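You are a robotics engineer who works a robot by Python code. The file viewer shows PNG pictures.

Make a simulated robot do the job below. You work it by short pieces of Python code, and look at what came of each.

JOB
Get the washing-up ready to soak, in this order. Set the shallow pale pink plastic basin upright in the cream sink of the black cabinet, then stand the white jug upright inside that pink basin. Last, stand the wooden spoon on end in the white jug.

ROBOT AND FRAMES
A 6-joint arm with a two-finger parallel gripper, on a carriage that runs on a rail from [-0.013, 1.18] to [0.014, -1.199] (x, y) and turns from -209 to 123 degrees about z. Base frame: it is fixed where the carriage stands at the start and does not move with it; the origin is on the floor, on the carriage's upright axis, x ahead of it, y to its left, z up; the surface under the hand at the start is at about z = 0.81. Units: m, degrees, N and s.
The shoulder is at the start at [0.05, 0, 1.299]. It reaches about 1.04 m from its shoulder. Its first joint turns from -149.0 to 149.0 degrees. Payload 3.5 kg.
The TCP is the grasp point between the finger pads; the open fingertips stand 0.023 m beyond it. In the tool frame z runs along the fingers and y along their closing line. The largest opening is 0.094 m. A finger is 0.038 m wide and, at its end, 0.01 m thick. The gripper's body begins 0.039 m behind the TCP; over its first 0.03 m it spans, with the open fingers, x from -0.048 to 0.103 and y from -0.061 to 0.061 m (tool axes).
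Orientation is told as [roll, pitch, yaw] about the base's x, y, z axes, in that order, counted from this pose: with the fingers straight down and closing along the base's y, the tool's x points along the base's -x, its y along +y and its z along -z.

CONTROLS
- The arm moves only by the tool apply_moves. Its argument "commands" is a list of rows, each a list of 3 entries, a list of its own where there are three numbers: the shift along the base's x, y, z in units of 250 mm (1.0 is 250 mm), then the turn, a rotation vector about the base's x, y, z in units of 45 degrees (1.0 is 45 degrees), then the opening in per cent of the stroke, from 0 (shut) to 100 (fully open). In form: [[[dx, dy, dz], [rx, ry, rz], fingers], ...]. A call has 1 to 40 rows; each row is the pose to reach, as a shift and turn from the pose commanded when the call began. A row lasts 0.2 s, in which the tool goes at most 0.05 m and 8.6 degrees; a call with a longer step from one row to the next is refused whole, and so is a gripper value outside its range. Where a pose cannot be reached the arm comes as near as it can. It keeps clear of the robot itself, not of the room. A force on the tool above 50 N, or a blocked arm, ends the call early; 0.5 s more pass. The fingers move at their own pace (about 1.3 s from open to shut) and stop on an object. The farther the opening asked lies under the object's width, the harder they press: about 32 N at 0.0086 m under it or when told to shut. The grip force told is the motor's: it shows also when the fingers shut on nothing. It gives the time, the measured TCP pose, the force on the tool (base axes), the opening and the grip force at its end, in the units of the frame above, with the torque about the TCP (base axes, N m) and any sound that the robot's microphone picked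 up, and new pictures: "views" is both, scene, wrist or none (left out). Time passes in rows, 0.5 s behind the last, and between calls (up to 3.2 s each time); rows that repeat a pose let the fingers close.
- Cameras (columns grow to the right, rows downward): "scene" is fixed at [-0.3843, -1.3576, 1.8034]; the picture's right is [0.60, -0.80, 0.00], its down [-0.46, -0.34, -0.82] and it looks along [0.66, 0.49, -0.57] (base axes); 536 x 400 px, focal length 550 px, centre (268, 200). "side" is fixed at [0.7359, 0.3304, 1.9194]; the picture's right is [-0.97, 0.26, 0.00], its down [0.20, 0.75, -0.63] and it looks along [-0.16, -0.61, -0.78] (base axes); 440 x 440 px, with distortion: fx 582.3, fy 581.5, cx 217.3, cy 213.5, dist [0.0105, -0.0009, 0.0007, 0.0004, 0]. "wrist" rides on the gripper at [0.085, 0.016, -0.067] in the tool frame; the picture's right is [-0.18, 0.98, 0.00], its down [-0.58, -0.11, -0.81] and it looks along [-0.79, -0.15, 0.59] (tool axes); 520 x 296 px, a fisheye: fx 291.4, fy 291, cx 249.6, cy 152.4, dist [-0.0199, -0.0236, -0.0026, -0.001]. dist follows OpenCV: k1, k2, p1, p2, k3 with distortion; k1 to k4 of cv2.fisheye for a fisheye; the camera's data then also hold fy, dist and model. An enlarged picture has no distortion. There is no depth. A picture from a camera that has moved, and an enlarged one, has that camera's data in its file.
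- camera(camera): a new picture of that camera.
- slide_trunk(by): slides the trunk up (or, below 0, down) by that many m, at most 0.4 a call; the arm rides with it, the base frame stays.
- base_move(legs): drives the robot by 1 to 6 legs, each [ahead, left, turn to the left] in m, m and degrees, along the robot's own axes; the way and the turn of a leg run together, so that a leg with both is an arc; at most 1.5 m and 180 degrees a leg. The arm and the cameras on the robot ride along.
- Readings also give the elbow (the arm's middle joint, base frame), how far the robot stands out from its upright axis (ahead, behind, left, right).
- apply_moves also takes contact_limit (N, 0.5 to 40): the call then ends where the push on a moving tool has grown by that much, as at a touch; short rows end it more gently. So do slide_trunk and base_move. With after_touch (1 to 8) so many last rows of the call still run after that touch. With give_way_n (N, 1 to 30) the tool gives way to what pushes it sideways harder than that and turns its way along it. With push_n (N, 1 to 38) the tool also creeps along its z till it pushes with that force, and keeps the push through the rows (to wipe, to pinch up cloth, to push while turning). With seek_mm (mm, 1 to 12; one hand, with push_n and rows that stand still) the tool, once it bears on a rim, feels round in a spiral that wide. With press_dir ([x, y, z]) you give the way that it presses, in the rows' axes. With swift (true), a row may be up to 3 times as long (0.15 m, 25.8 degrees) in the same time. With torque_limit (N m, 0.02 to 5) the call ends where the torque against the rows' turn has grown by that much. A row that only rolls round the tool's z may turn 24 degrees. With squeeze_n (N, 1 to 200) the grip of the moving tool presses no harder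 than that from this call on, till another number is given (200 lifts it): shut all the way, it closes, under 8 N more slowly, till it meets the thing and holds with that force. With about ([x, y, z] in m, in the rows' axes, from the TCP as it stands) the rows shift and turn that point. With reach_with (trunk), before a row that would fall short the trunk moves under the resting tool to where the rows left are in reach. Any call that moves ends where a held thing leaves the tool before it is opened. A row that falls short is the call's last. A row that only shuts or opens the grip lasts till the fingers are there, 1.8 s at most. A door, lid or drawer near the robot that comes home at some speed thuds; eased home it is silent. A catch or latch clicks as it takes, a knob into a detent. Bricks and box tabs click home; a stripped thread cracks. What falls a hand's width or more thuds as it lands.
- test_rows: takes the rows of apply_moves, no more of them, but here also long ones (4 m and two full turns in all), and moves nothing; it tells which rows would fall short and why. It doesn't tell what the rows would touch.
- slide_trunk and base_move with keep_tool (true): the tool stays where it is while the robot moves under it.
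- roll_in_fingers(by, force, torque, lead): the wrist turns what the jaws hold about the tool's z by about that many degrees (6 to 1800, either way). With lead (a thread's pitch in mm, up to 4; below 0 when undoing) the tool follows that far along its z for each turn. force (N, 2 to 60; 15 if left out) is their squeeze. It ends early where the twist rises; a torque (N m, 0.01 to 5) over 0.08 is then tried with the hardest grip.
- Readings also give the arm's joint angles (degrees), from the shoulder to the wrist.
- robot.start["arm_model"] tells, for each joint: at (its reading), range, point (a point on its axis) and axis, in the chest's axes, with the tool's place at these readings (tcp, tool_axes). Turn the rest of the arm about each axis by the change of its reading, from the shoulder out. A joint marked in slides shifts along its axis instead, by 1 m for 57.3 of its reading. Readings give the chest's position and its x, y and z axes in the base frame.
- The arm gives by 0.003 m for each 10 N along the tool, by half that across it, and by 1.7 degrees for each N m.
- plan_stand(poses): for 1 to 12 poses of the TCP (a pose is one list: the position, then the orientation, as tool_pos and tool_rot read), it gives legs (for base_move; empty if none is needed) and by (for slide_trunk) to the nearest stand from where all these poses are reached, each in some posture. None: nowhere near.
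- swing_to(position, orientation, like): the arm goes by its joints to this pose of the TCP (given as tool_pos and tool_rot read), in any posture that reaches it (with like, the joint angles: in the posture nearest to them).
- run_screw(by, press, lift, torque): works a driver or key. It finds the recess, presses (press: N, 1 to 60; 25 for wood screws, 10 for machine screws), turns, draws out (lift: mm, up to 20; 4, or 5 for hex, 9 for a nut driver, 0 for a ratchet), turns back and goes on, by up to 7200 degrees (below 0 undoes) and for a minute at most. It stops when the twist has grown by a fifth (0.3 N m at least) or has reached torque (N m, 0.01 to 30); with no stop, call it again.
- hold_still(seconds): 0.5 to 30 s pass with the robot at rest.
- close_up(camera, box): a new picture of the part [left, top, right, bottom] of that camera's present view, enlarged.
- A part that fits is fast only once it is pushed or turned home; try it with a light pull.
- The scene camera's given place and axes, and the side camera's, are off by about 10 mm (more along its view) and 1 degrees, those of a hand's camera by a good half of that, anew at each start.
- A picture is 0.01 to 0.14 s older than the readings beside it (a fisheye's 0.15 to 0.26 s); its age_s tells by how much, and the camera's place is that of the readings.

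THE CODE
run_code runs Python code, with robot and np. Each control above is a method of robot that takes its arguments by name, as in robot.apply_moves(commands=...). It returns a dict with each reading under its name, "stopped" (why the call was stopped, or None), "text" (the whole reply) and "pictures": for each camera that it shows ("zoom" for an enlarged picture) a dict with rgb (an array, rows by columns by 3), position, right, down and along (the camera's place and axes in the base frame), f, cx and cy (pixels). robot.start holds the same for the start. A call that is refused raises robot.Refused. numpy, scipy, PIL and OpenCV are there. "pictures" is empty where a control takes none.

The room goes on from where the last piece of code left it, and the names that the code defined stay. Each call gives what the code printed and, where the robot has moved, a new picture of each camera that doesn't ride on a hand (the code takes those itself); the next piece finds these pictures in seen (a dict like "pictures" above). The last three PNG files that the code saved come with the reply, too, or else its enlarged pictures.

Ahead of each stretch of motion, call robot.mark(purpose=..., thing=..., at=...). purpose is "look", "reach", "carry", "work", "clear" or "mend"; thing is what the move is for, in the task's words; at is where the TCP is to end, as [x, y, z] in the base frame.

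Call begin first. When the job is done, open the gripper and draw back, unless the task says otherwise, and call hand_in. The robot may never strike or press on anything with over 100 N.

Request:
begin()

```text
The code runs in /workdir/runs/start0.
time: 0.0
tool_pos: [0.6445, -0.3867, 1.1263]
tool_rot: [0.0, -0.1, 0.0]
wrist_force: [-0.4, 0.0, 0.8]
torque: [0.0, 0.03, -0.03]
width: 0.094
grip_force: 0.0
joint angles: [33.0, 0.0, 7.3, 10.4, 0.0, -90.0, -33.0]
elbow: [0.5596, -0.3328, 1.2986]
trunk travel left (down, up): [-0.824, 0.146]
robot x, y, heading: [0.001, 0.001, 0.3]
stands out: [0.696, 0.219, 1.392, 1.411]
chest position: [-0.0002, 0.0001, 1.299]
chest axes: [[1.0, 0.0, 0.0], [0.0, 1.0, 0.0], [0.0, 0.0, 1.0]]
at 0 s; pictures: scene, side
```

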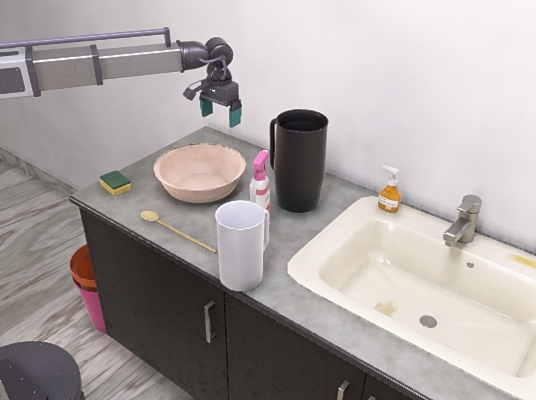

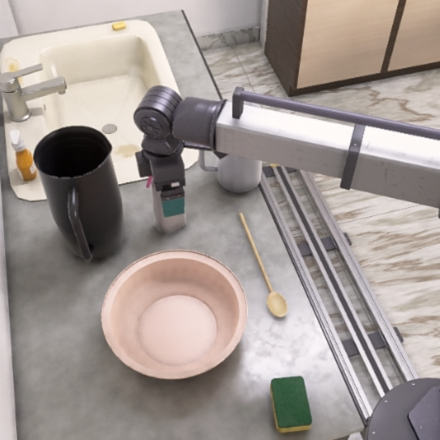

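```python
import json
s=robot.start
for k,v in s.items():
    if k!='pictures': print(k, v)
for k,v in s['pictures'].items():
    print(k,{a:b for a,b in v.items() if a!='rgb'})
r=robot.camera(camera='wrist')
print(r['text'])
w0=r['pictures']['wrist']
print({a:b for a,b in w0.items() if a!='rgb'})
from PIL import Image
Image.fromarray(w0['rgb']).resize((1040,592),Image.LANCZOS).save('w.png')
Image.fromarray(s['pictures']['scene']['rgb']).resize((1072,800),Image.LANCZOS).save('sc.png')
Image.fromarray(s['pictures']['side']['rgb']).resize((880,880),Image.LANCZOS).save('si.png')
```

```text
stopped None
text time: 0.0
tool_pos: [0.6445, -0.3867, 1.1263]
tool_rot: [0.0, -0.1, 0.0]
wrist_force: [-0.4, 0.0, 0.8]
torque: [0.0, 0.03, -0.03]
width: 0.094
grip_force: 0.0
joint angles: [33.0, 0.0, 7.3, 10.4, 0.0, -90.0, -33.0]
elbow: [0.5596, -0.3328, 1.2986]
trunk travel left (down, up): [-0.824, 0.146]
robot x, y, heading: [0.001, 0.001, 0.3]
stands out: [0.696, 0.219, 1.392, 1.411]
chest position: [-0.0002, 0.0001, 1.299]
chest axes: [[1.0, 0.0, 0.0], [0.0, 1.0, 0.0], [0.0, 0.0, 1.0]]
time 0.0
tool_pos [0.6445, -0.3867, 1.1263]
tool_rot [0.0, -0.1, 0.0]
wrist_force [-0.4, 0.0, 0.8]
torque [0.0, 0.03, -0.03]
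width 0.094
grip_force 0.0
joint angles [33.0, 0.0, 7.3, 10.4, 0.0, -90.0, -33.0]
elbow [0.5596, -0.3328, 1.2986]
trunk travel left (down, up) [-0.824, 0.146]
robot x, y, heading [0.001, 0.001, 0.3]
stands out [0.696, 0.219, 1.392, 1.411]
chest position [-0.0002, 0.0001, 1.299]
chest axes [[1.0, 0.0, 0.0], [0.0, 1.0, 0.0], [0.0, 0.0, 1.0]]
arm_model {'at': [33.01, 0.0, 7.28, 10.44, -0.01, -89.99, -33.01], 'range': [[-147.0, 147.0], [0.0, 0.0], [0.0, 14.0], [0.0, 14.0], [-164.0, 164.0], [-115.0, 115.0], [-172.0, 172.0]], 'point': [[0.05, 0.0, -0.11], [0.05, 0.0, 0.0], [0.3913, -0.2218, 0.0], [0.5609, -0.3319, 0.0], [0.5609, -0.3319, 0.0], [0.6447, -0.3864, 0.0], [0.6447, -0.3864, -0.065]], 'axis': [[0.0, 0.0, -1.0], [0.0, 0.0, 0.0], [0.8385, -0.5449, 0.0], [0.8385, -0.5449, 0.0], [0.8385, -0.5449, 0.0], [-0.5448, -0.8385, 0.0001], [0.0001, -0.0003, -1.0]], 'slides': [False, False, True, True, False, False, False], 'tcp': [0.6448, -0.3865, -0.172], 'tool_axes': [[-1.0, 0.0002, -0.0001], [0.0001, 1.0, -0.0003], [0.0001, -0.0003, -1.0]]}
scene {'position': array([-0.3843, -1.3576,  1.8034]), 'right': array([ 0.5952, -0.8036,  0.    ]), 'down': array([-0.457 , -0.3385, -0.8225]), 'along': array([ 0.661 ,  0.4896, -0.5687]), 'f': 549.5, 'cx': 268.0, 'cy': 200.0, 'age_s': 0.128}
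wrist {'position': array([ 0.5597, -0.3713,  1.1927]), 'right': array([ 0.1831,  0.9831, -0.0016]), 'down': array([ 0.5815, -0.107 ,  0.8065]), 'along': array([ 0.7927, -0.1486, -0.5913]), 'f': 291.4, 'cx': 249.6, 'cy': 152.4, 'fy': 291.0, 'dist': array([-0.0199, -0.0236, -0.0026, -0.001 ]), 'model': 'fisheye', 'age_s': 0.157}
side {'position': array([0.7359, 0.3304, 1.9194]), 'right': array([-0.9661,  0.2582,  0.    ]), 'down': array([ 0.2008,  0.7514, -0.6286]), 'along': array([-0.1623, -0.6073, -0.7777]), 'f': 582.3, 'cx': 217.3, 'cy': 213.5, 'fy': 581.5, 'dist': array([ 0.0105, -0.0009,  0.0007,  0.0004,  0.    ]), 'model': 'radial', 'age_s': 0.119}
taken
{'position': array([ 0.5597, -0.3713,  1.1927]), 'right': array([ 0.1831,  0.9831, -0.0016]), 'down': array([ 0.5815, -0.107 ,  0.8065]), 'along': array([ 0.7927, -0.1486, -0.5913]), 'f': 291.4, 'cx': 249.6, 'cy': 152.4, 'fy': 291.0, 'dist': array([-0.0199, -0.0236, -0.0026, -0.001 ]), 'model': 'fisheye', 'age_s': 0.157}
at 0 s; pictures: w.png, sc.png, si.png
```

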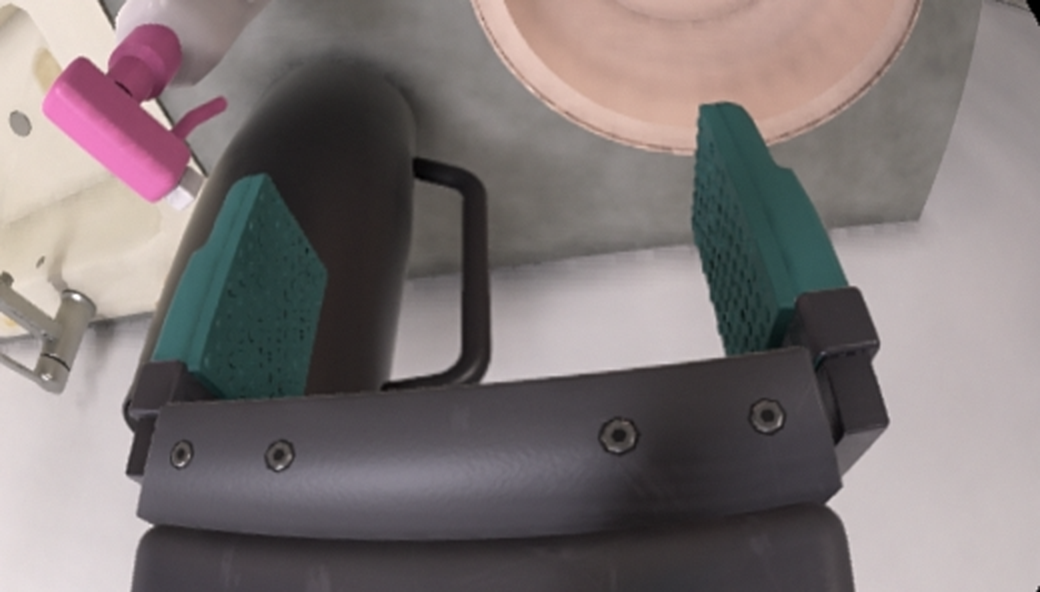

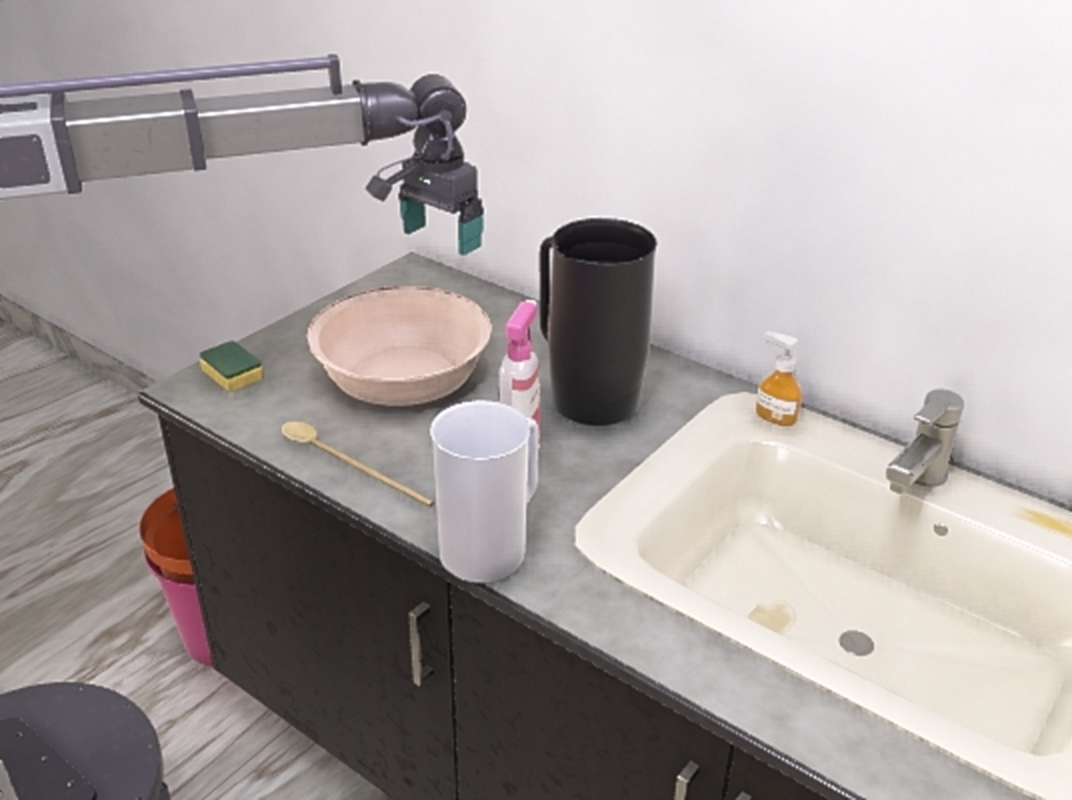

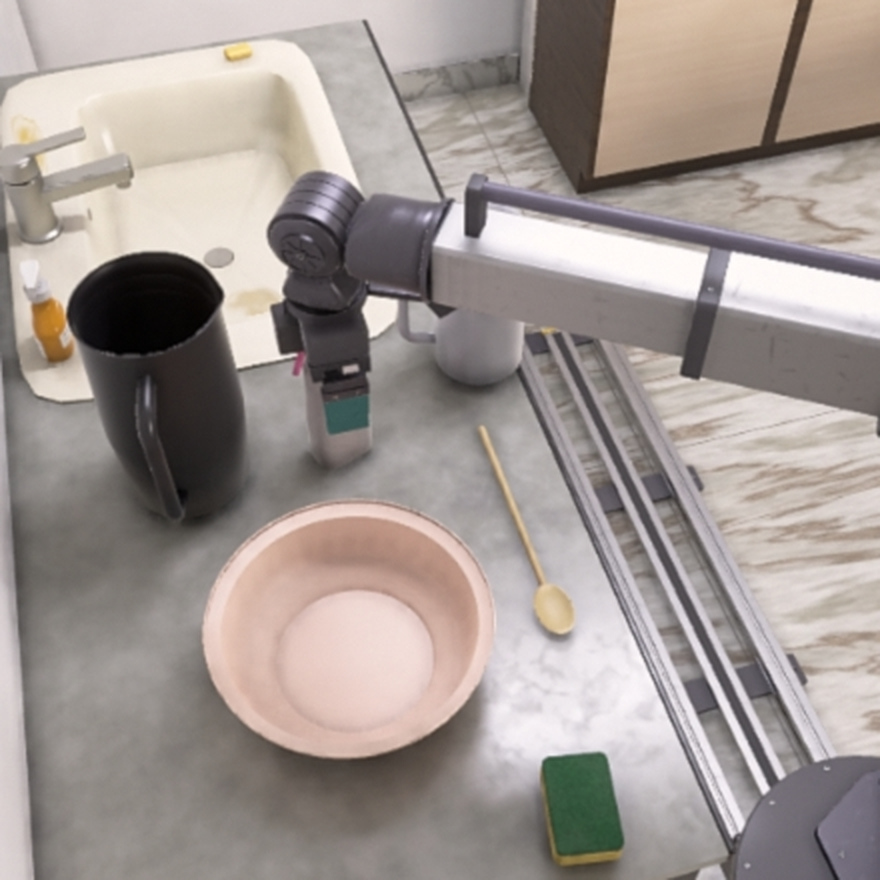

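```python
import cv2
def ray(c,u,v):
    u=np.atleast_1d(np.asarray(u,float));v=np.atleast_1d(np.asarray(v,float))
    fy=c.get('fy',c['f'])
    K=np.array([[c['f'],0,c['cx']],[0,fy,c['cy']],[0,0,1.]])
    p=np.stack([u,v],-1).reshape(-1,1,2)
    m=c.get('model')
    if m=='fisheye': n=cv2.fisheye.undistortPoints(p,K,np.array(c['dist'],float)).reshape(-1,2)
    elif m=='radial': n=cv2.undistortPoints(p,K,np.array(c['dist'],float)).reshape(-1,2)
    else: n=np.stack([(u-c['cx'])/c['f'],(v-c['cy'])/fy],-1)
    d=n[:,:1]*np.array(c['right'])+n[:,1:]*np.array(c['down'])+np.array(c['along'])
    d/=np.linalg.norm(d,axis=1,keepdims=True)
    return d if len(d)>1 else d[0]
def proj(c,P):
    P=np.atleast_2d(np.asarray(P,float))-np.array(c['position'])
    X=np.stack([P@np.array(c['right']),P@np.array(c['down']),P@np.array(c['along'])],-1)
    fy=c.get('fy',c['f'])
    K=np.array([[c['f'],0,c['cx']],[0,fy,c['cy']],[0,0,1.]])
    m=c.get('model')
    if m=='fisheye': o=cv2.fisheye.projectPoints(X.reshape(-1,1,3),np.zeros(3),np.zeros(3),K,np.array(c['dist'],float))[0].reshape(-1,2)
    elif m=='radial': o=cv2.projectPoints(X,np.zeros(3),np.zeros(3),K,np.array(c['dist'],float))[0].reshape(-1,2)
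    else: o=np.stack([c['cx']+c['f']*X[:,0]/X[:,2],c['cy']+fy*X[:,1]/X[:,2]],-1)
    return o if len(o)>1 else o[0]
def onz(c,u,v,z):
    d=ray(c,u,v);p=np.array(c['position'])
    t=(z-p[2])/d[...,2]
    return p+d*np.asarray(t)[...,None]
def tri(*obs):
    A=np.zeros((3,3));b=np.zeros(3)
    L=[]
    for c,u,v in obs:
        d=ray(c,u,v);M=np.eye(3)-np.outer(d,d);A+=M;b+=M@np.array(c['position']);L.append((M,np.array(c['position'])))
    X=np.linalg.solve(A,b)
    return X,[float(np.linalg.norm(M@(X-p))) for M,p in L]
np.set_printoptions(precision=4,suppress=True)
SC=s['pictures']['scene'];SI=s['pictures']['side']
Z={}
def zoom(name,cam,box):
    r=robot.close_up(camera=cam,box=box)
    z=r['pictures']['zoom'];Z[name]=z
    print(name,z['rgb'].shape,{a:b for a,b in z.items() if a!='rgb'})
    Image.fromarray(z['rgb']).save(name+'.png')
    return z
zoom('a','scene',[140,130,260,220]);zoom('b','scene',[190,185,310,305]);zoom('c','side',[90,235,260,395])
```

```text
a (400, 536, 3) {'position': array([-0.3843, -1.3576,  1.8034]), 'right': array([ 0.5952, -0.8036,  0.    ]), 'down': array([-0.457 , -0.3385, -0.8225]), 'along': array([ 0.661 ,  0.4896, -0.5687]), 'f': 2442.2, 'cx': 570.2, 'cy': 311.1, 'age_s': 0.128}
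b (400, 536, 3) {'position': array([-0.3843, -1.3576,  1.8034]), 'right': array([ 0.5952, -0.8036,  0.    ]), 'down': array([-0.457 , -0.3385, -0.8225]), 'along': array([ 0.661 ,  0.4896, -0.5687]), 'f': 1831.7, 'cx': 328.0, 'cy': 50.0, 'age_s': 0.128}
c (440, 440, 3) {'position': array([0.7359, 0.3304, 1.9194]), 'right': array([-0.9661,  0.2582,  0.    ]), 'down': array([ 0.2008,  0.7514, -0.6286]), 'along': array([-0.1623, -0.6073, -0.7777]), 'f': 1508.0, 'cx': 329.3, 'cy': -42.8, 'age_s': 0.119}
at 0 s; pictures: a.png, b.png, c.png
```

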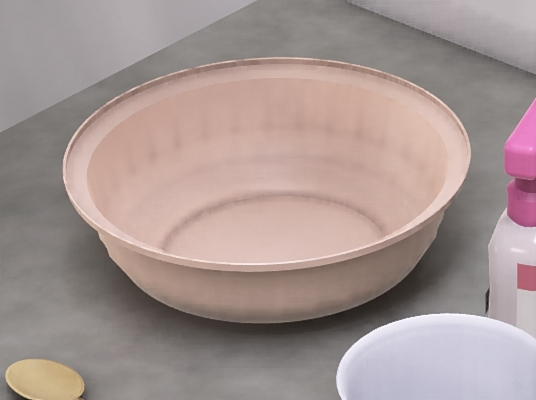

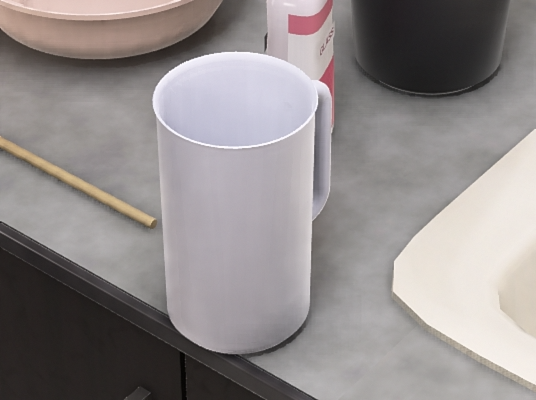

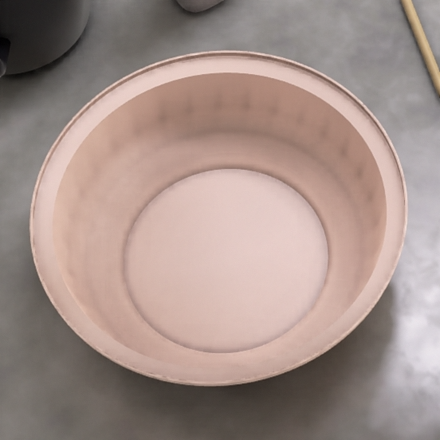

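```python
def up(name,k=2):
    z=Z[name]['rgb'];Image.fromarray(z).resize((z.shape[1]*k,z.shape[0]*k),Image.BICUBIC).save(name+'.png')
zoom('d','scene',[280,180,536,400]);zoom('e','side',[0,0,220,220]);zoom('f','side',[190,140,380,330])
for n in 'def':up(n)
```

```text
d (400, 536, 3) {'position': array([-0.3843, -1.3576,  1.8034]), 'right': array([ 0.5952, -0.8036,  0.    ]), 'down': array([-0.457 , -0.3385, -0.8225]), 'along': array([ 0.661 ,  0.4896, -0.5687]), 'f': 999.1, 'cx': 48.7, 'cy': 36.4, 'age_s': 0.128}
e (440, 440, 3) {'position': array([0.7359, 0.3304, 1.9194]), 'right': array([-0.9661,  0.2582,  0.    ]), 'down': array([ 0.2008,  0.7514, -0.6286]), 'along': array([-0.1623, -0.6073, -0.7777]), 'f': 1163.8, 'cx': 434.1, 'cy': 426.9, 'age_s': 0.119}
f (440, 440, 3) {'position': array([0.7359, 0.3304, 1.9194]), 'right': array([-0.9661,  0.2582,  0.    ]), 'down': array([ 0.2008,  0.7514, -0.6286]), 'along': array([-0.1623, -0.6073, -0.7777]), 'f': 1347.5, 'cx': 63.4, 'cy': 170.2, 'age_s': 0.119}
at 0 s; pictures: d.png, e.png, f.png
```

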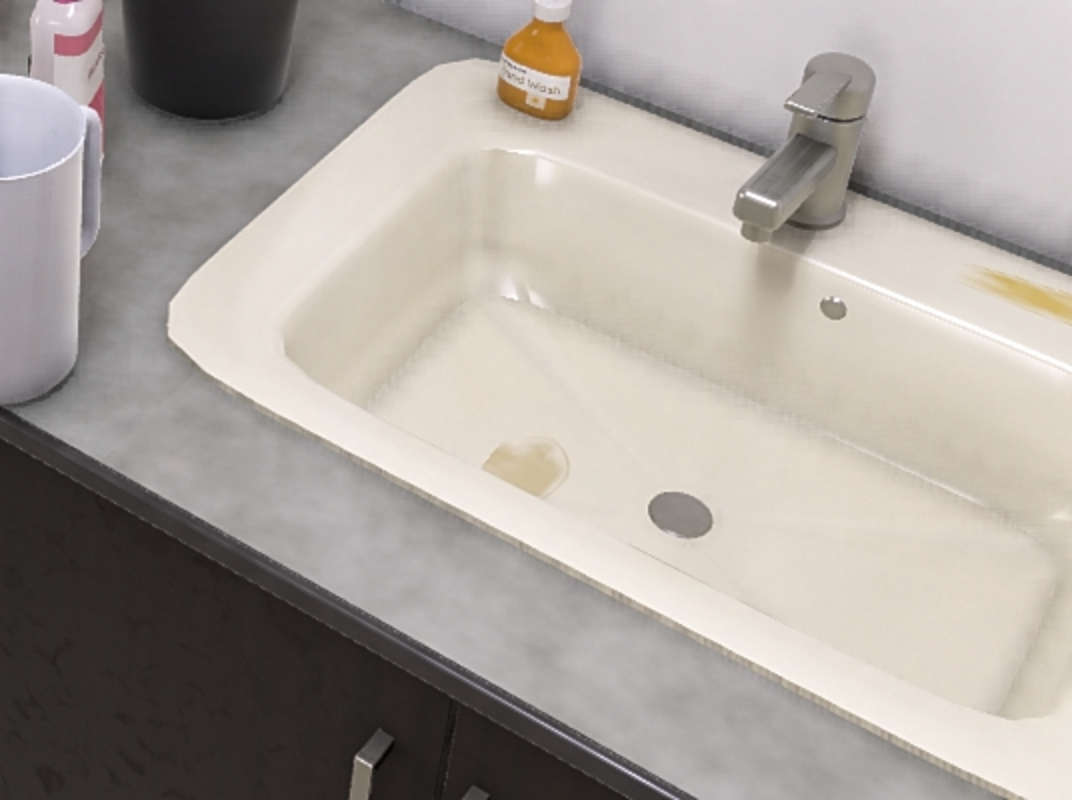

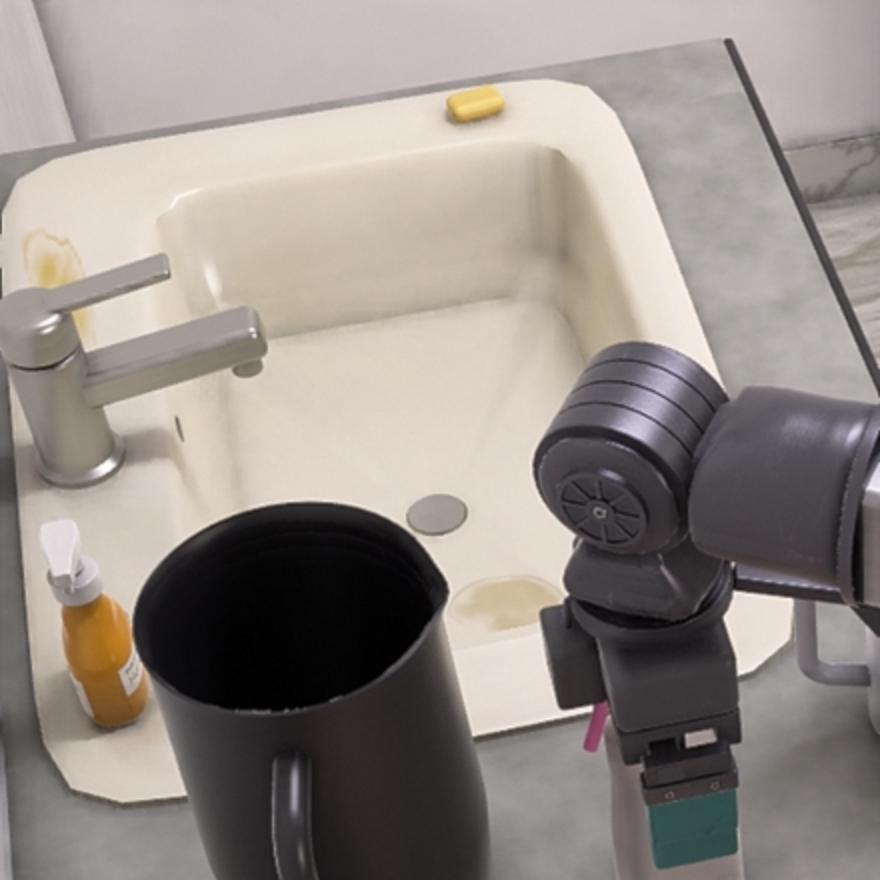

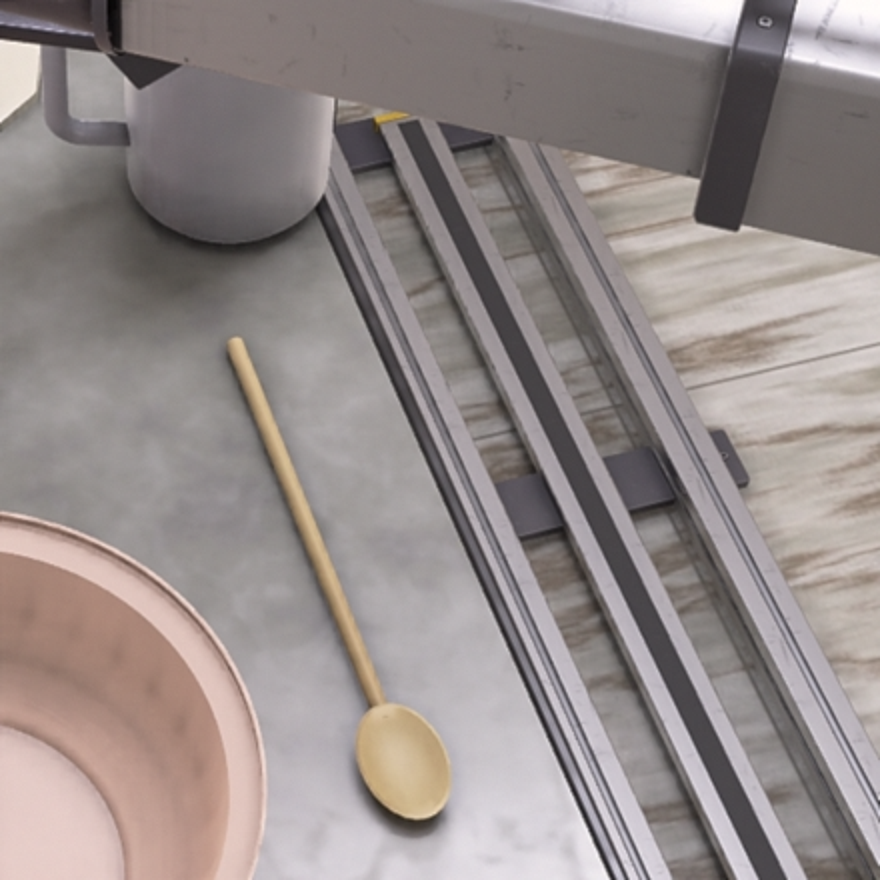

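```python
zoom('g','scene',[170,60,270,135]);zoom('h','side',[130,150,210,230]);zoom('i','side',[190,130,280,220])
for n in 'ghi':up(n)
```

```text
g (400, 536, 3) {'position': array([-0.3843, -1.3576,  1.8034]), 'right': array([ 0.5952, -0.8036,  0.    ]), 'down': array([-0.457 , -0.3385, -0.8225]), 'along': array([ 0.661 ,  0.4896, -0.5687]), 'f': 2930.6, 'cx': 524.0, 'cy': 746.7, 'age_s': 0.128}
h (440, 440, 3) {'position': array([0.7359, 0.3304, 1.9194]), 'right': array([-0.9661,  0.2582,  0.    ]), 'down': array([ 0.2008,  0.7514, -0.6286]), 'along': array([-0.1623, -0.6073, -0.7777]), 'f': 3198.5, 'cx': 479.7, 'cy': 349.1, 'age_s': 0.119}
i (440, 440, 3) {'position': array([0.7359, 0.3304, 1.9194]), 'right': array([-0.9661,  0.2582,  0.    ]), 'down': array([ 0.2008,  0.7514, -0.6286]), 'along': array([-0.1623, -0.6073, -0.7777]), 'f': 2842.5, 'cx': 133.6, 'cy': 408.2, 'age_s': 0.119}
at 0 s; pictures: g.png, h.png, i.png
```

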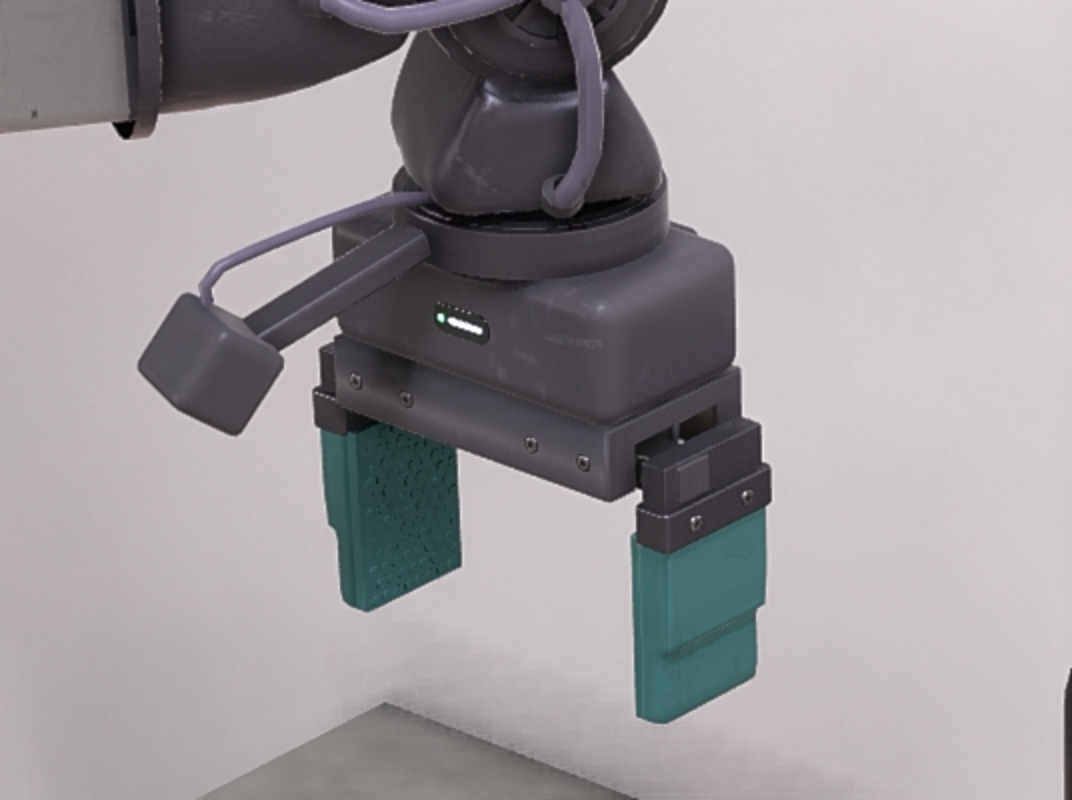

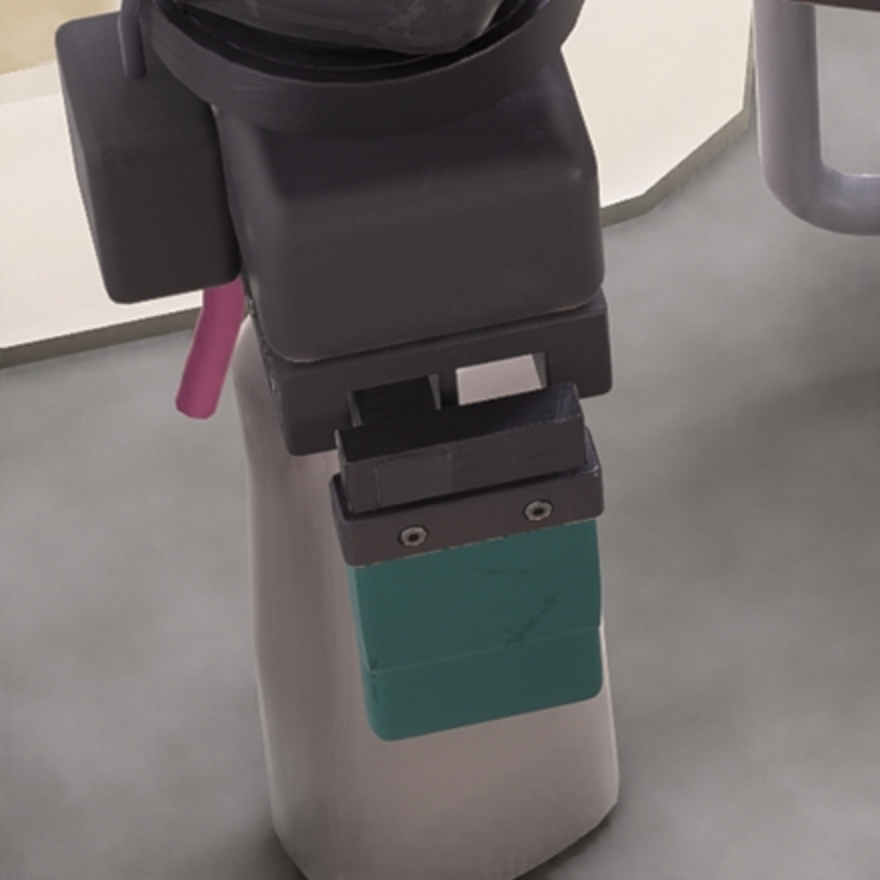

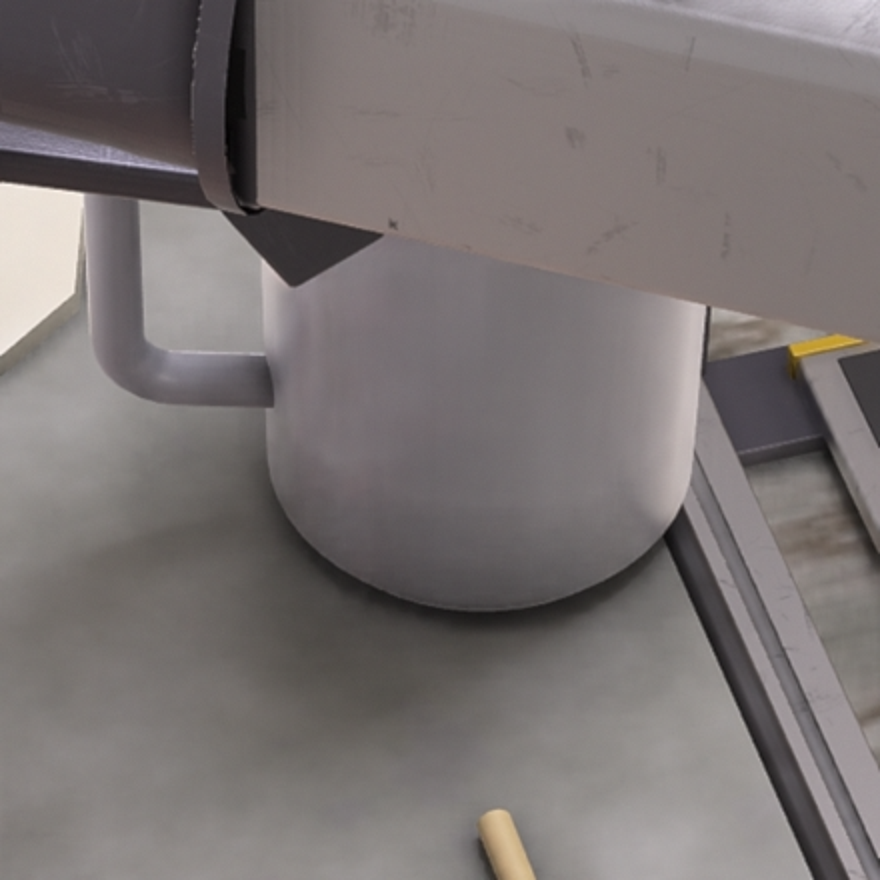

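```python
T=np.array(s['tool_pos'])
def P2(n,u,v,k=2): return (Z[n],(u+0.5)/k-0.5,(v+0.5)/k-0.5)
known=[(T+[-.019,.047,-.023],P2('g',366,611)),(T+[.019,.047,-.023],P2('g',461,566)),(T+[-.019,-.057,-.023],P2('g',664,725)),(T+[.019,-.057,-.023],P2('g',757,678)),
(T+[.019,.057,-.023],P2('h',372,745)),(T+[-.019,.057,-.023],P2('h',603,697))]
for X,(c,u,v) in known: print(proj(c,X),u,v,(proj(c,X)-[u,v])/c['f']*np.linalg.norm(X-c['position']))
print('drain',tri(P2('d',680,515),P2('e',437,514)))
print('nozzle',tri(P2('d',756,236),P2('e',247,370)))
print('spoon end',tri(P2('b',153,223,1),P2('i',493,815)))
print('overflow',tri(P2('d',833,307),P2('e',180,428)))
zoom('j','scene',[60,160,180,250]);zoom('k','side',[250,330,380,440]);zoom('l','scene',[420,180,520,255])
for n in 'jkl':up(n)
```

```text
[117.4765 315.3412] 182.75 305.25 [-0.0355  0.0055]
[165.6132 290.1333] 230.25 282.75 [-0.0357  0.0041]
[265.6677 369.01  ] 331.75 362.25 [-0.0345  0.0035]
[312.9779 342.0914] 378.25 338.75 [-0.0347  0.0018]
[172.7955 356.6233] 185.75 372.25 [-0.0043 -0.0051]
[286.0542 333.4123] 301.25 348.25 [-0.005  -0.0049]
drain (array([ 0.7189, -1.08  ,  0.6637]), [0.008712438003729788, 0.008712438003729487])
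nozzle (array([ 0.8316, -1.0589,  0.8497]), [0.00975237913712513, 0.009752379137125285])
spoon end (array([ 0.4613, -0.5319,  0.8116]), [0.015279191139730235, 0.01527919113973035])
overflow (array([ 0.8938, -1.1134,  0.7644]), [0.009548120952970912, 0.009548120952971017])
j (400, 536, 3) {'position': array([-0.3843, -1.3576,  1.8034]), 'right': array([ 0.5952, -0.8036,  0.    ]), 'down': array([-0.457 , -0.3385, -0.8225]), 'along': array([ 0.661 ,  0.4896, -0.5687]), 'f': 2442.2, 'cx': 925.8, 'cy': 177.8, 'age_s': 0.128}
k (440, 440, 3) {'position': array([0.7359, 0.3304, 1.9194]), 'right': array([-0.9661,  0.2582,  0.    ]), 'down': array([ 0.2008,  0.7514, -0.6286]), 'along': array([-0.1623, -0.6073, -0.7777]), 'f': 1974.3, 'cx': -110.5, 'cy': -329.7, 'age_s': 0.119}
l (400, 536, 3) {'position': array([-0.3843, -1.3576,  1.8034]), 'right': array([ 0.5952, -0.8036,  0.    ]), 'down': array([-0.457 , -0.3385, -0.8225]), 'along': array([ 0.661 ,  0.4896, -0.5687]), 'f': 2930.6, 'cx': -809.3, 'cy': 106.7, 'age_s': 0.128}
at 0 s; pictures: j.png, k.png, l.png
```

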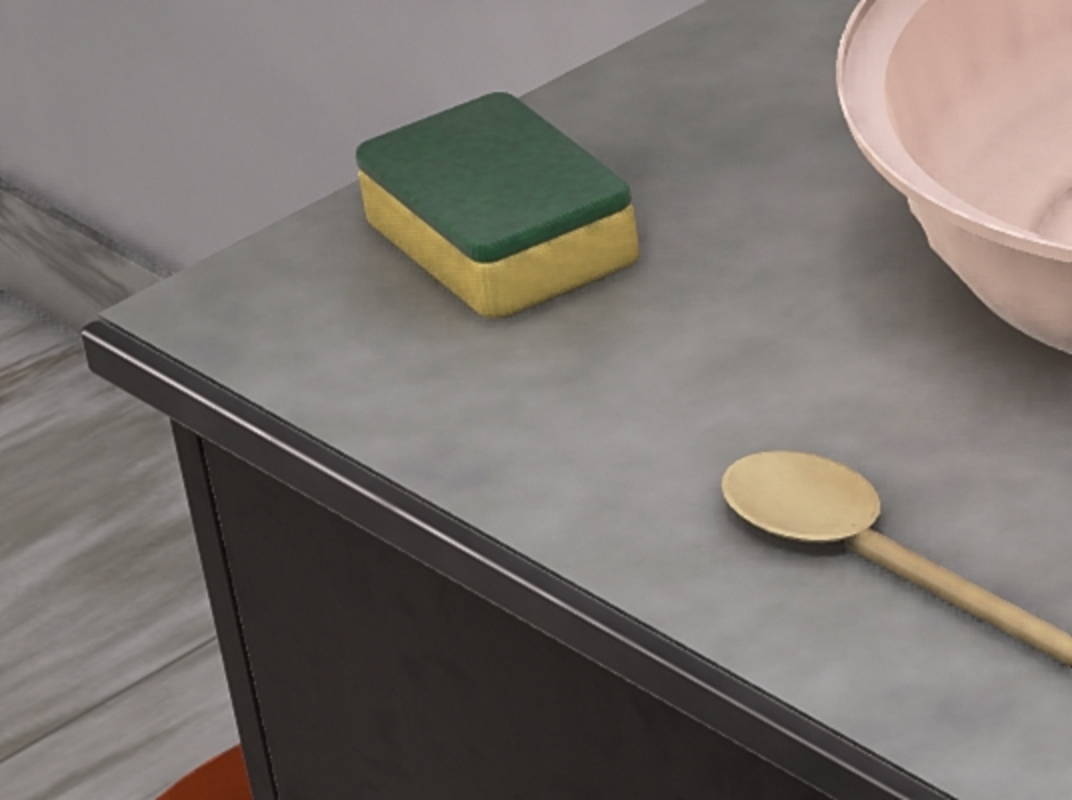

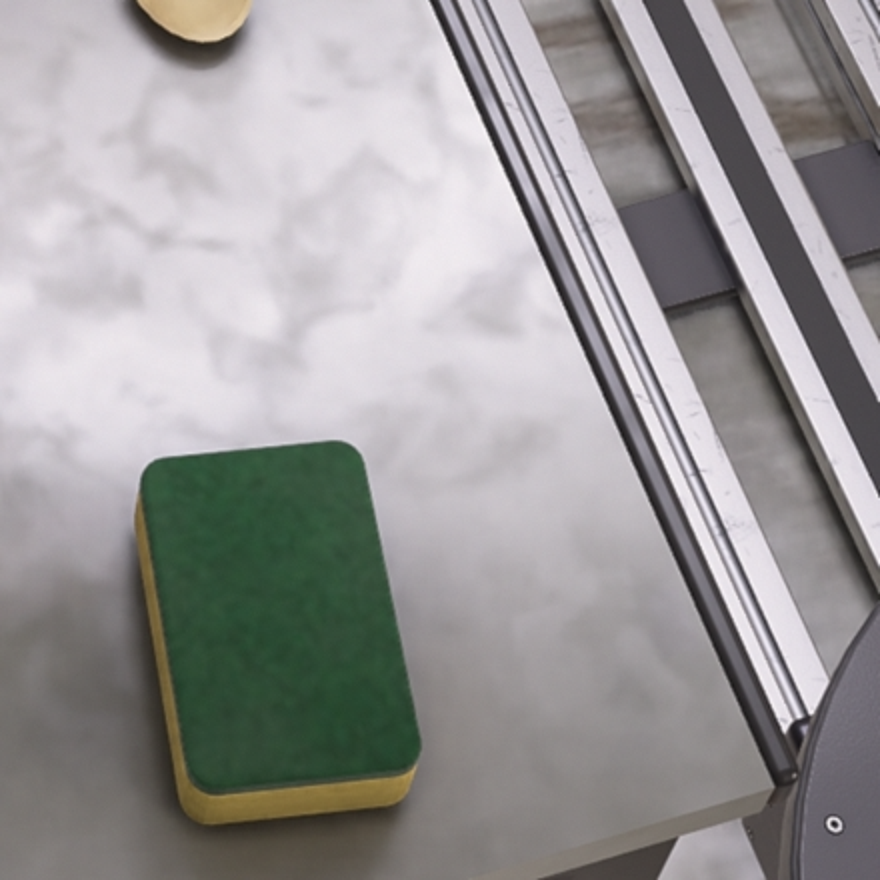

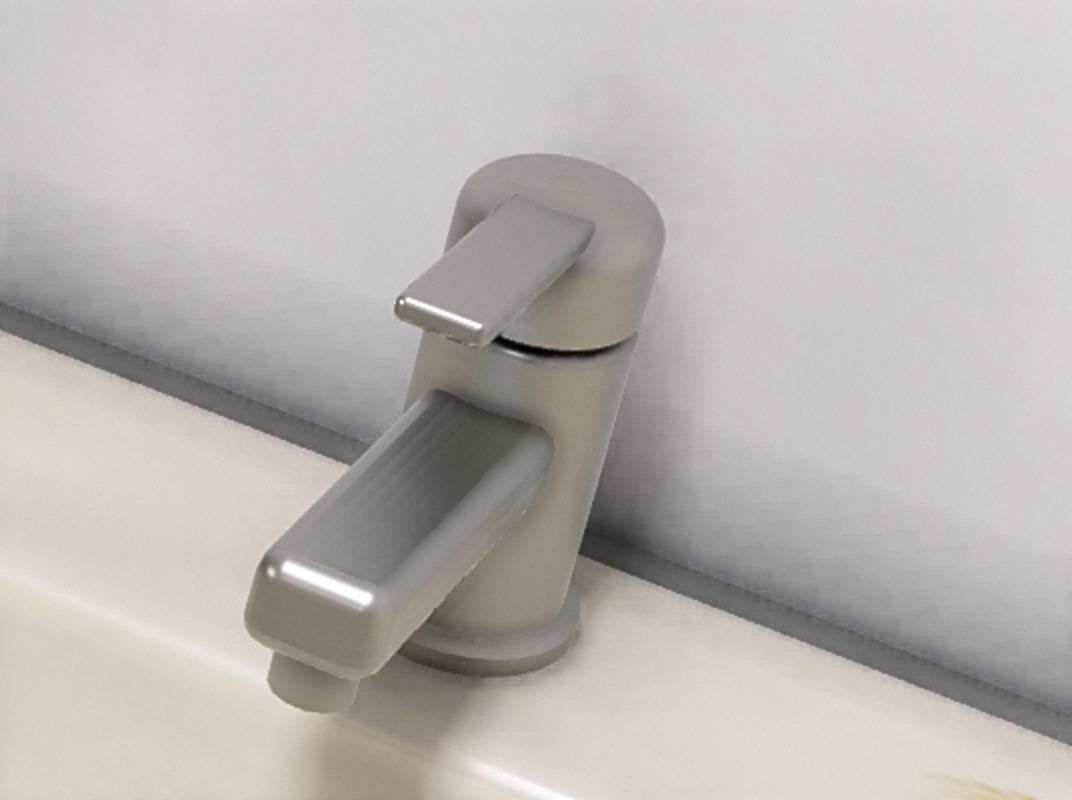

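```python
def pinkcontour(rgb,thr=12):
    a=cv2.GaussianBlur(rgb,(0,0),0.7).astype(float)
    m=((a[...,0]-a[...,1])>thr).astype(np.uint8)
    m=cv2.morphologyEx(m,cv2.MORPH_CLOSE,np.ones((3,3)))
    cs,_=cv2.findContours(m,cv2.RETR_EXTERNAL,cv2.CHAIN_APPROX_NONE)
    return max(cs,key=cv2.contourArea)[:,0,:].astype(float)
def show(name,rgb,pts_list,k=2):
    im=np.array(Image.fromarray(rgb).resize((rgb.shape[1]*k,rgb.shape[0]*k),Image.BICUBIC))
    cols=[(255,0,0),(0,160,255),(0,255,0),(255,255,0),(255,0,255)]
    for i,pts in enumerate(pts_list):
        for p in np.atleast_2d(pts):
            if np.all(np.abs(p)<5000): cv2.circle(im,(int(round((p[0]+.5)*k-.5)),int(round((p[1]+.5)*k-.5))),2,cols[i%5],-1)
    Image.fromarray(im).save(name)
ca=pinkcontour(Z['a']['rgb']);ca=ca[ca[:,1]<175][::12]
cc=pinkcontour(Z['c']['rgb'])[::20]
cw=pinkcontour(w0['rgb']);cw=cw[cw[:,1]>2][::8]
ca=np.vstack([ca,[[120,240],[160,256],[200,263],[250,265.5],[300,261],[350,252],[400,233]]])
show('o1.png',Z['a']['rgb'],[ca]);show('o2.png',Z['c']['rgb'],[cc]);show('o3.png',w0['rgb'],[cw])
```

```text
at 0 s; pictures: o1.png, o2.png, o3.png
```

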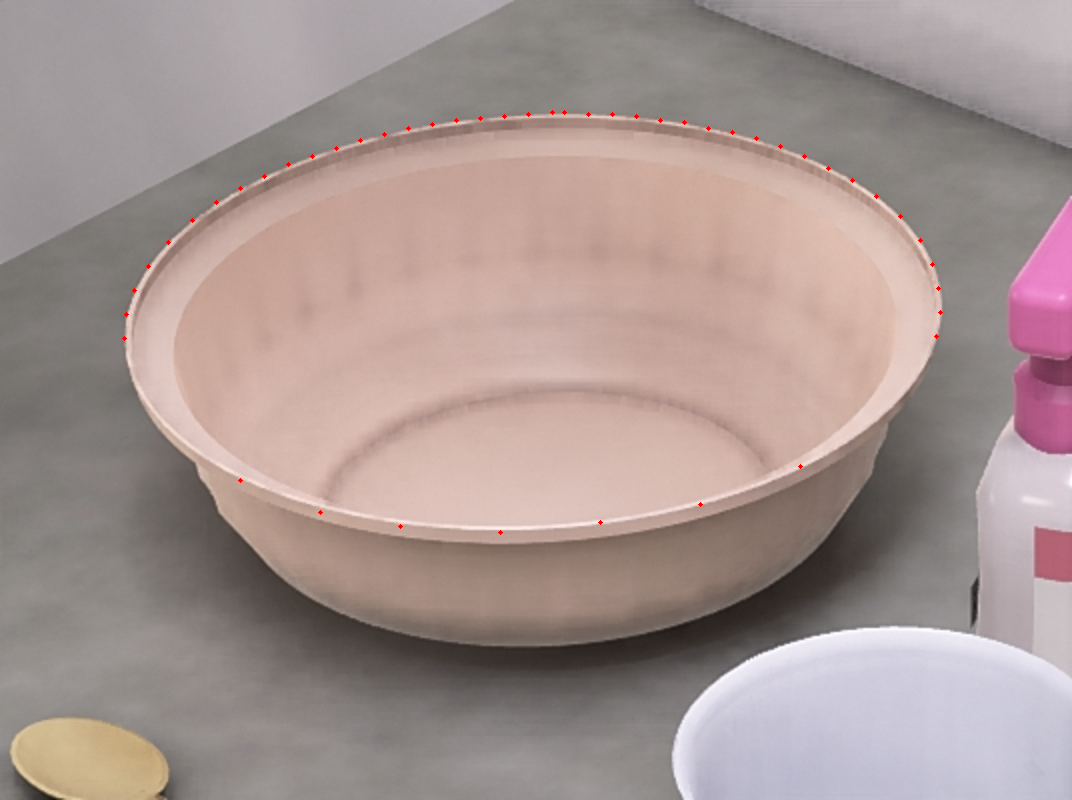

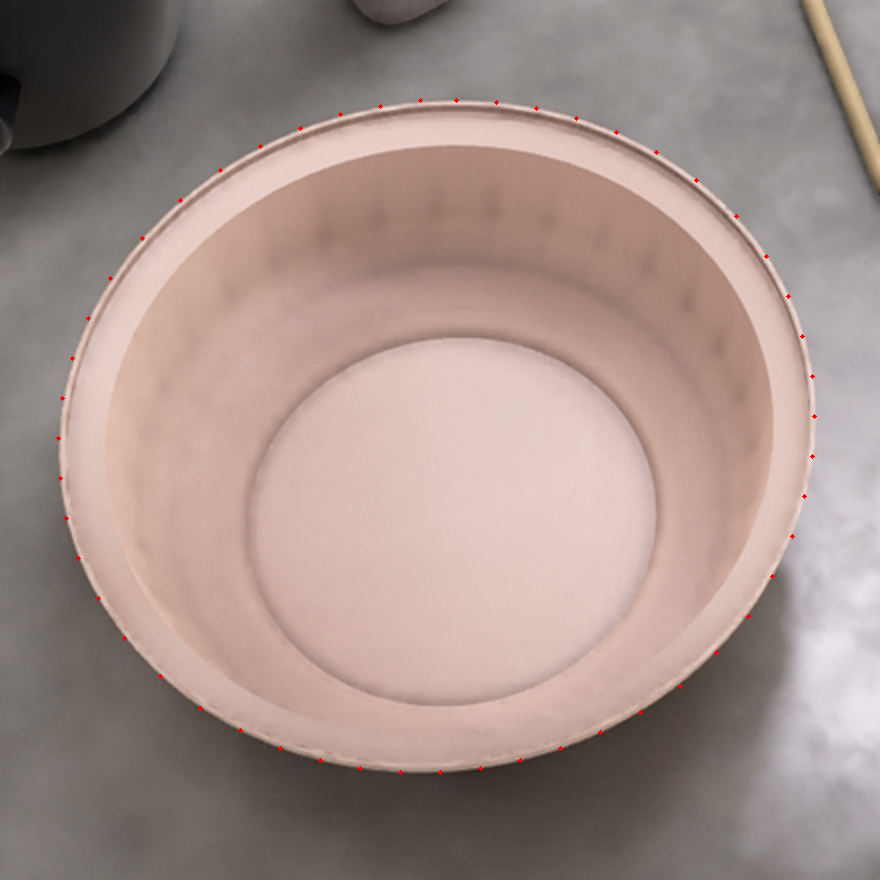

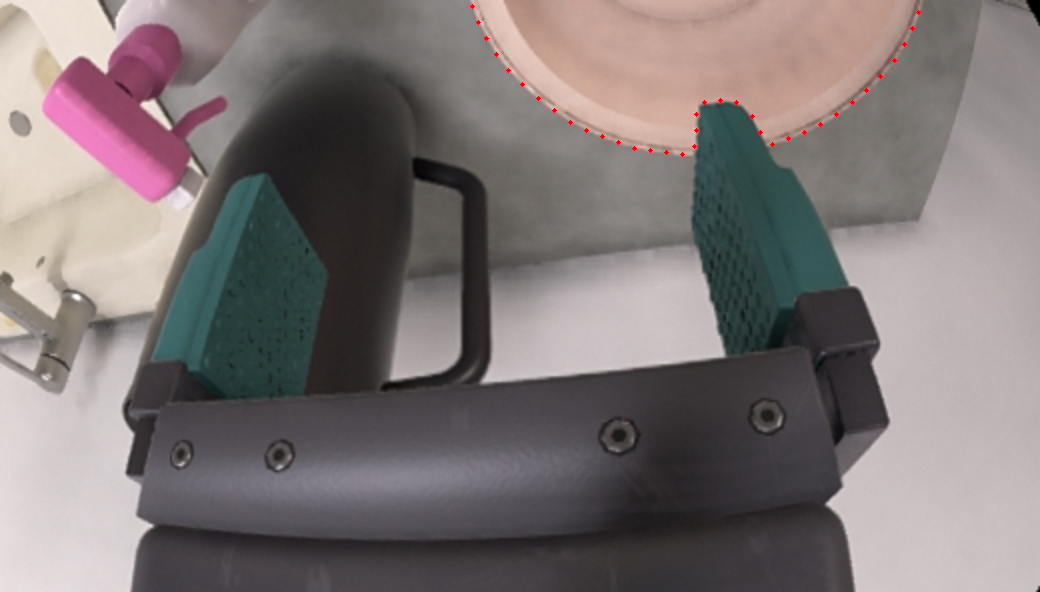

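```python
from scipy.optimize import least_squares
from scipy.spatial.transform import Rotation as Rot
cw=cw[~((cw[:,0]>345)&(cw[:,0]<383))]
def which(c):
    p=np.array(c['position'])
    if np.linalg.norm(p-SC['position'])<1e-3: return 0
    if np.linalg.norm(p-SI['position'])<1e-3: return 1
    return 2
def corr(c,x=None):
    x=CAL if x is None else x
    i=which(c);q=x[6*i:6*i+6]
    M=np.stack([c['right'],c['down'],c['along']],1)
    M2=M@Rot.from_rotvec(q[3:]).as_matrix()
    d=dict(c);d['position']=np.array(c['position'])+M@q[:3];d['right'],d['down'],d['along']=M2.T
    return d
Z['w0']=w0
known+= [(T+[-.019,-.047,-.023],P2('w0',266,173)),(T+[.019,-.047,-.023],P2('w0',327,270)),(T+[-.019,.047,-.023],P2('w0',699,104)),(T+[.019,.047,-.023],P2('w0',692,226))]
common={'drain':[P2('d',680,515),P2('e',437,514),P2('w0',20,124)],
'nozzle':[P2('l',313,688),P2('e',247,369)],
'spoon_end':[P2('b',153,223,1),P2('i',494,820)],
'overflow':[P2('d',833,307),P2('e',180,428),P2('w0',41,262)],
'cornerFL':[P2('j',100,315),P2('k',773,787)],
'cornerBL':[P2('g',386,702),P2('w0',921,219)],
'sponge':[P2('j',493,168),P2('k',278,611)],
'bowl':[P2('j',800,495),P2('f',403,761)],
'lever':[P2('l',440,318),P2('e',167,265)],
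}
front=[P2('j',100,315),P2('j',926,800),P2('k',773,787),P2('k',430,0),P2('e',723,40),P2('e',880,395),P2('d',0,405),P2('d',697,800)]
rim=[(Z['a'],ca),(Z['c'],cc),(w0,cw)]
names=list(common)
def res(x,verbose=False):
    r=[]
    for i,(sp,sr) in enumerate([(.010,.015),(.010,.015),(.005,.008)]):
        r+=list(x[6*i:6*i+3]/np.array([sp,sp,1.5*sp]))+list(x[6*i+3:6*i+6]/sr)
    sig=lambda c: .0005 if which(c)<2 else .004
    for X,(c,u,v) in known:
        e=(proj(corr(c,x),X)-[u,v])/c['f']; r+=list(e/(.001 if which(c)<2 else .012))
        if verbose: print('known',which(c),e*1000)
    o=18
    for n in names:
        for c,u,v in common[n]:
            e=(proj(corr(c,x),x[o:o+3])-[u,v])/c['f'];r+=list(e/sig(c))
            if verbose: print(n,which(c),x[o:o+3],e*1000)
        o+=3
    bx,by,bz,br,cz,fx0,fk=x[o:o+7]
    for c,p in rim:
        Q=onz(corr(c,x),p[:,0],p[:,1],bz);e=np.hypot(Q[:,0]-bx,Q[:,1]-by)-br;r+=list(e/.002)
        if verbose: print('rim',which(c),e.mean(),e.std())
    for c,u,v in front:
        Q=onz(corr(c,x),u,v,cz);r.append((Q[0]-fx0-fk*Q[1])/.0015)
        if verbose: print('front',Q)
    r.append((cz-.81)/.005)
    for n in ['cornerFL','cornerBL']: r.append((x[18+3*names.index(n)+2]-cz)/.001)
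    r.append((x[18+3*names.index('spoon_end')+2]-cz-.0055)/.001)
    r.append((fk+0.0113)/.01)
    return np.array(r)
x0=np.concatenate([np.zeros(18)]+[tri(*common[n])[0] for n in names]+[[.65,-.25,.89,.14,.81,.37,0]])
sol=least_squares(res,x0,x_scale=.01,loss='soft_l1')
CAL=sol.x[:18];print(CAL.reshape(3,6));res(sol.x,True);print(sol.x[-7:],sol.cost)
print(np.sqrt(np.diag(np.linalg.inv(sol.jac.T@sol.jac)))[18:])
```

```text
[[-0.0014  0.0066  0.009   0.0048 -0.0177 -0.0262]
 [-0.0017 -0.0035  0.0079  0.0011 -0.0033  0.005 ]
 [ 0.0039  0.0038 -0.0073  0.0021 -0.0019  0.0055]]
known 0 [-0.1432  0.2516]
known 0 [ 0.3068 -0.2213]
known 0 [-0.8331  0.1859]
known 0 [-0.2821 -0.539 ]
known 1 [0.2332 0.1169]
known 1 [-0.2596  0.1116]
known 2 [ 0.0436 -2.7427]
known 2 [4.0604 7.9143]
known 2 [-7.4954 -2.3046]
known 2 [-7.0078  5.2615]
drain 0 [ 0.7167 -1.0595  0.6821] [ 0.1842 -0.1241]
drain 1 [ 0.7167 -1.0595  0.6821] [0.212  0.1952]
drain 2 [ 0.7167 -1.0595  0.6821] [-1.2438  0.2493]
nozzle 0 [ 0.8262 -1.034   0.8684] [-0.026   0.0222]
nozzle 1 [ 0.8262 -1.034   0.8684] [-0.0275 -0.0239]
spoon_end 0 [ 0.4559 -0.5241  0.815 ] [-0.0478 -0.0036]
spoon_end 1 [ 0.4559 -0.5241  0.815 ] [-0.0366 -0.0317]
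overflow 0 [ 0.8877 -1.0868  0.7856] [-0.1229  0.115 ]
overflow 1 [ 0.8877 -1.0868  0.7856] [-0.1286 -0.0693]
overflow 2 [ 0.8877 -1.0868  0.7856] [-1.2097  1.1298]
cornerFL 0 [0.3772 0.0275 0.8097] [0.0209 0.0549]
cornerFL 1 [0.3772 0.0275 0.8097] [0.0018 0.0198]
cornerBL 0 [1.0055 0.0352 0.8095] [-0.1114 -0.0805]
cornerBL 2 [1.0055 0.0352 0.8095] [-3.9719  0.1784]
sponge 0 [ 0.4998 -0.045   0.841 ] [-0.1943  0.0329]
sponge 1 [ 0.4998 -0.045   0.841 ] [-0.1144 -0.0294]
bowl 0 [ 0.4526 -0.26    0.8196] [ 0.1009 -0.0241]
bowl 1 [ 0.4526 -0.26    0.8196] [0.0755 0.0237]
lever 0 [ 0.8589 -1.0329  0.9638] [-0.1188  0.1124]
lever 1 [ 0.8589 -1.0329  0.9638] [-0.1217 -0.1162]
rim 0 -0.00011935166599946756 0.0005518401770210482
rim 1 8.380154877541281e-05 0.0005245351741114588
rim 2 5.567991344433203e-05 0.00046147318104668297
front [0.3774 0.0281 0.8096]
front [ 0.3764 -0.4019  0.8096]
front [0.3771 0.0275 0.8096]
front [ 0.3797 -0.23    0.8096]
front [ 0.3961 -1.4413  0.8096]
front [ 0.389  -0.9576  0.8096]
front [ 0.3869 -0.676   0.8096]
front [ 0.3923 -1.1946  0.8096]
[ 0.6719 -0.2621  0.8971  0.1452  0.8096  0.3771 -0.0129] 13.887676371940795
[0.0037 0.0052 0.0035 0.0035 0.0051 0.0022 0.0023 0.0021 0.0024 0.0039
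 0.0055 0.0028 0.0031 0.0035 0.0025 0.0049 0.0047 0.0026 0.0023 0.0028
 0.0023 0.0022 0.0019 0.0024 0.0036 0.0051 0.0018 0.0013 0.0012 0.0017
 0.0011 0.0024 0.0031 0.0046]
at 0 s; pictures: none, as the robot has not moved
```

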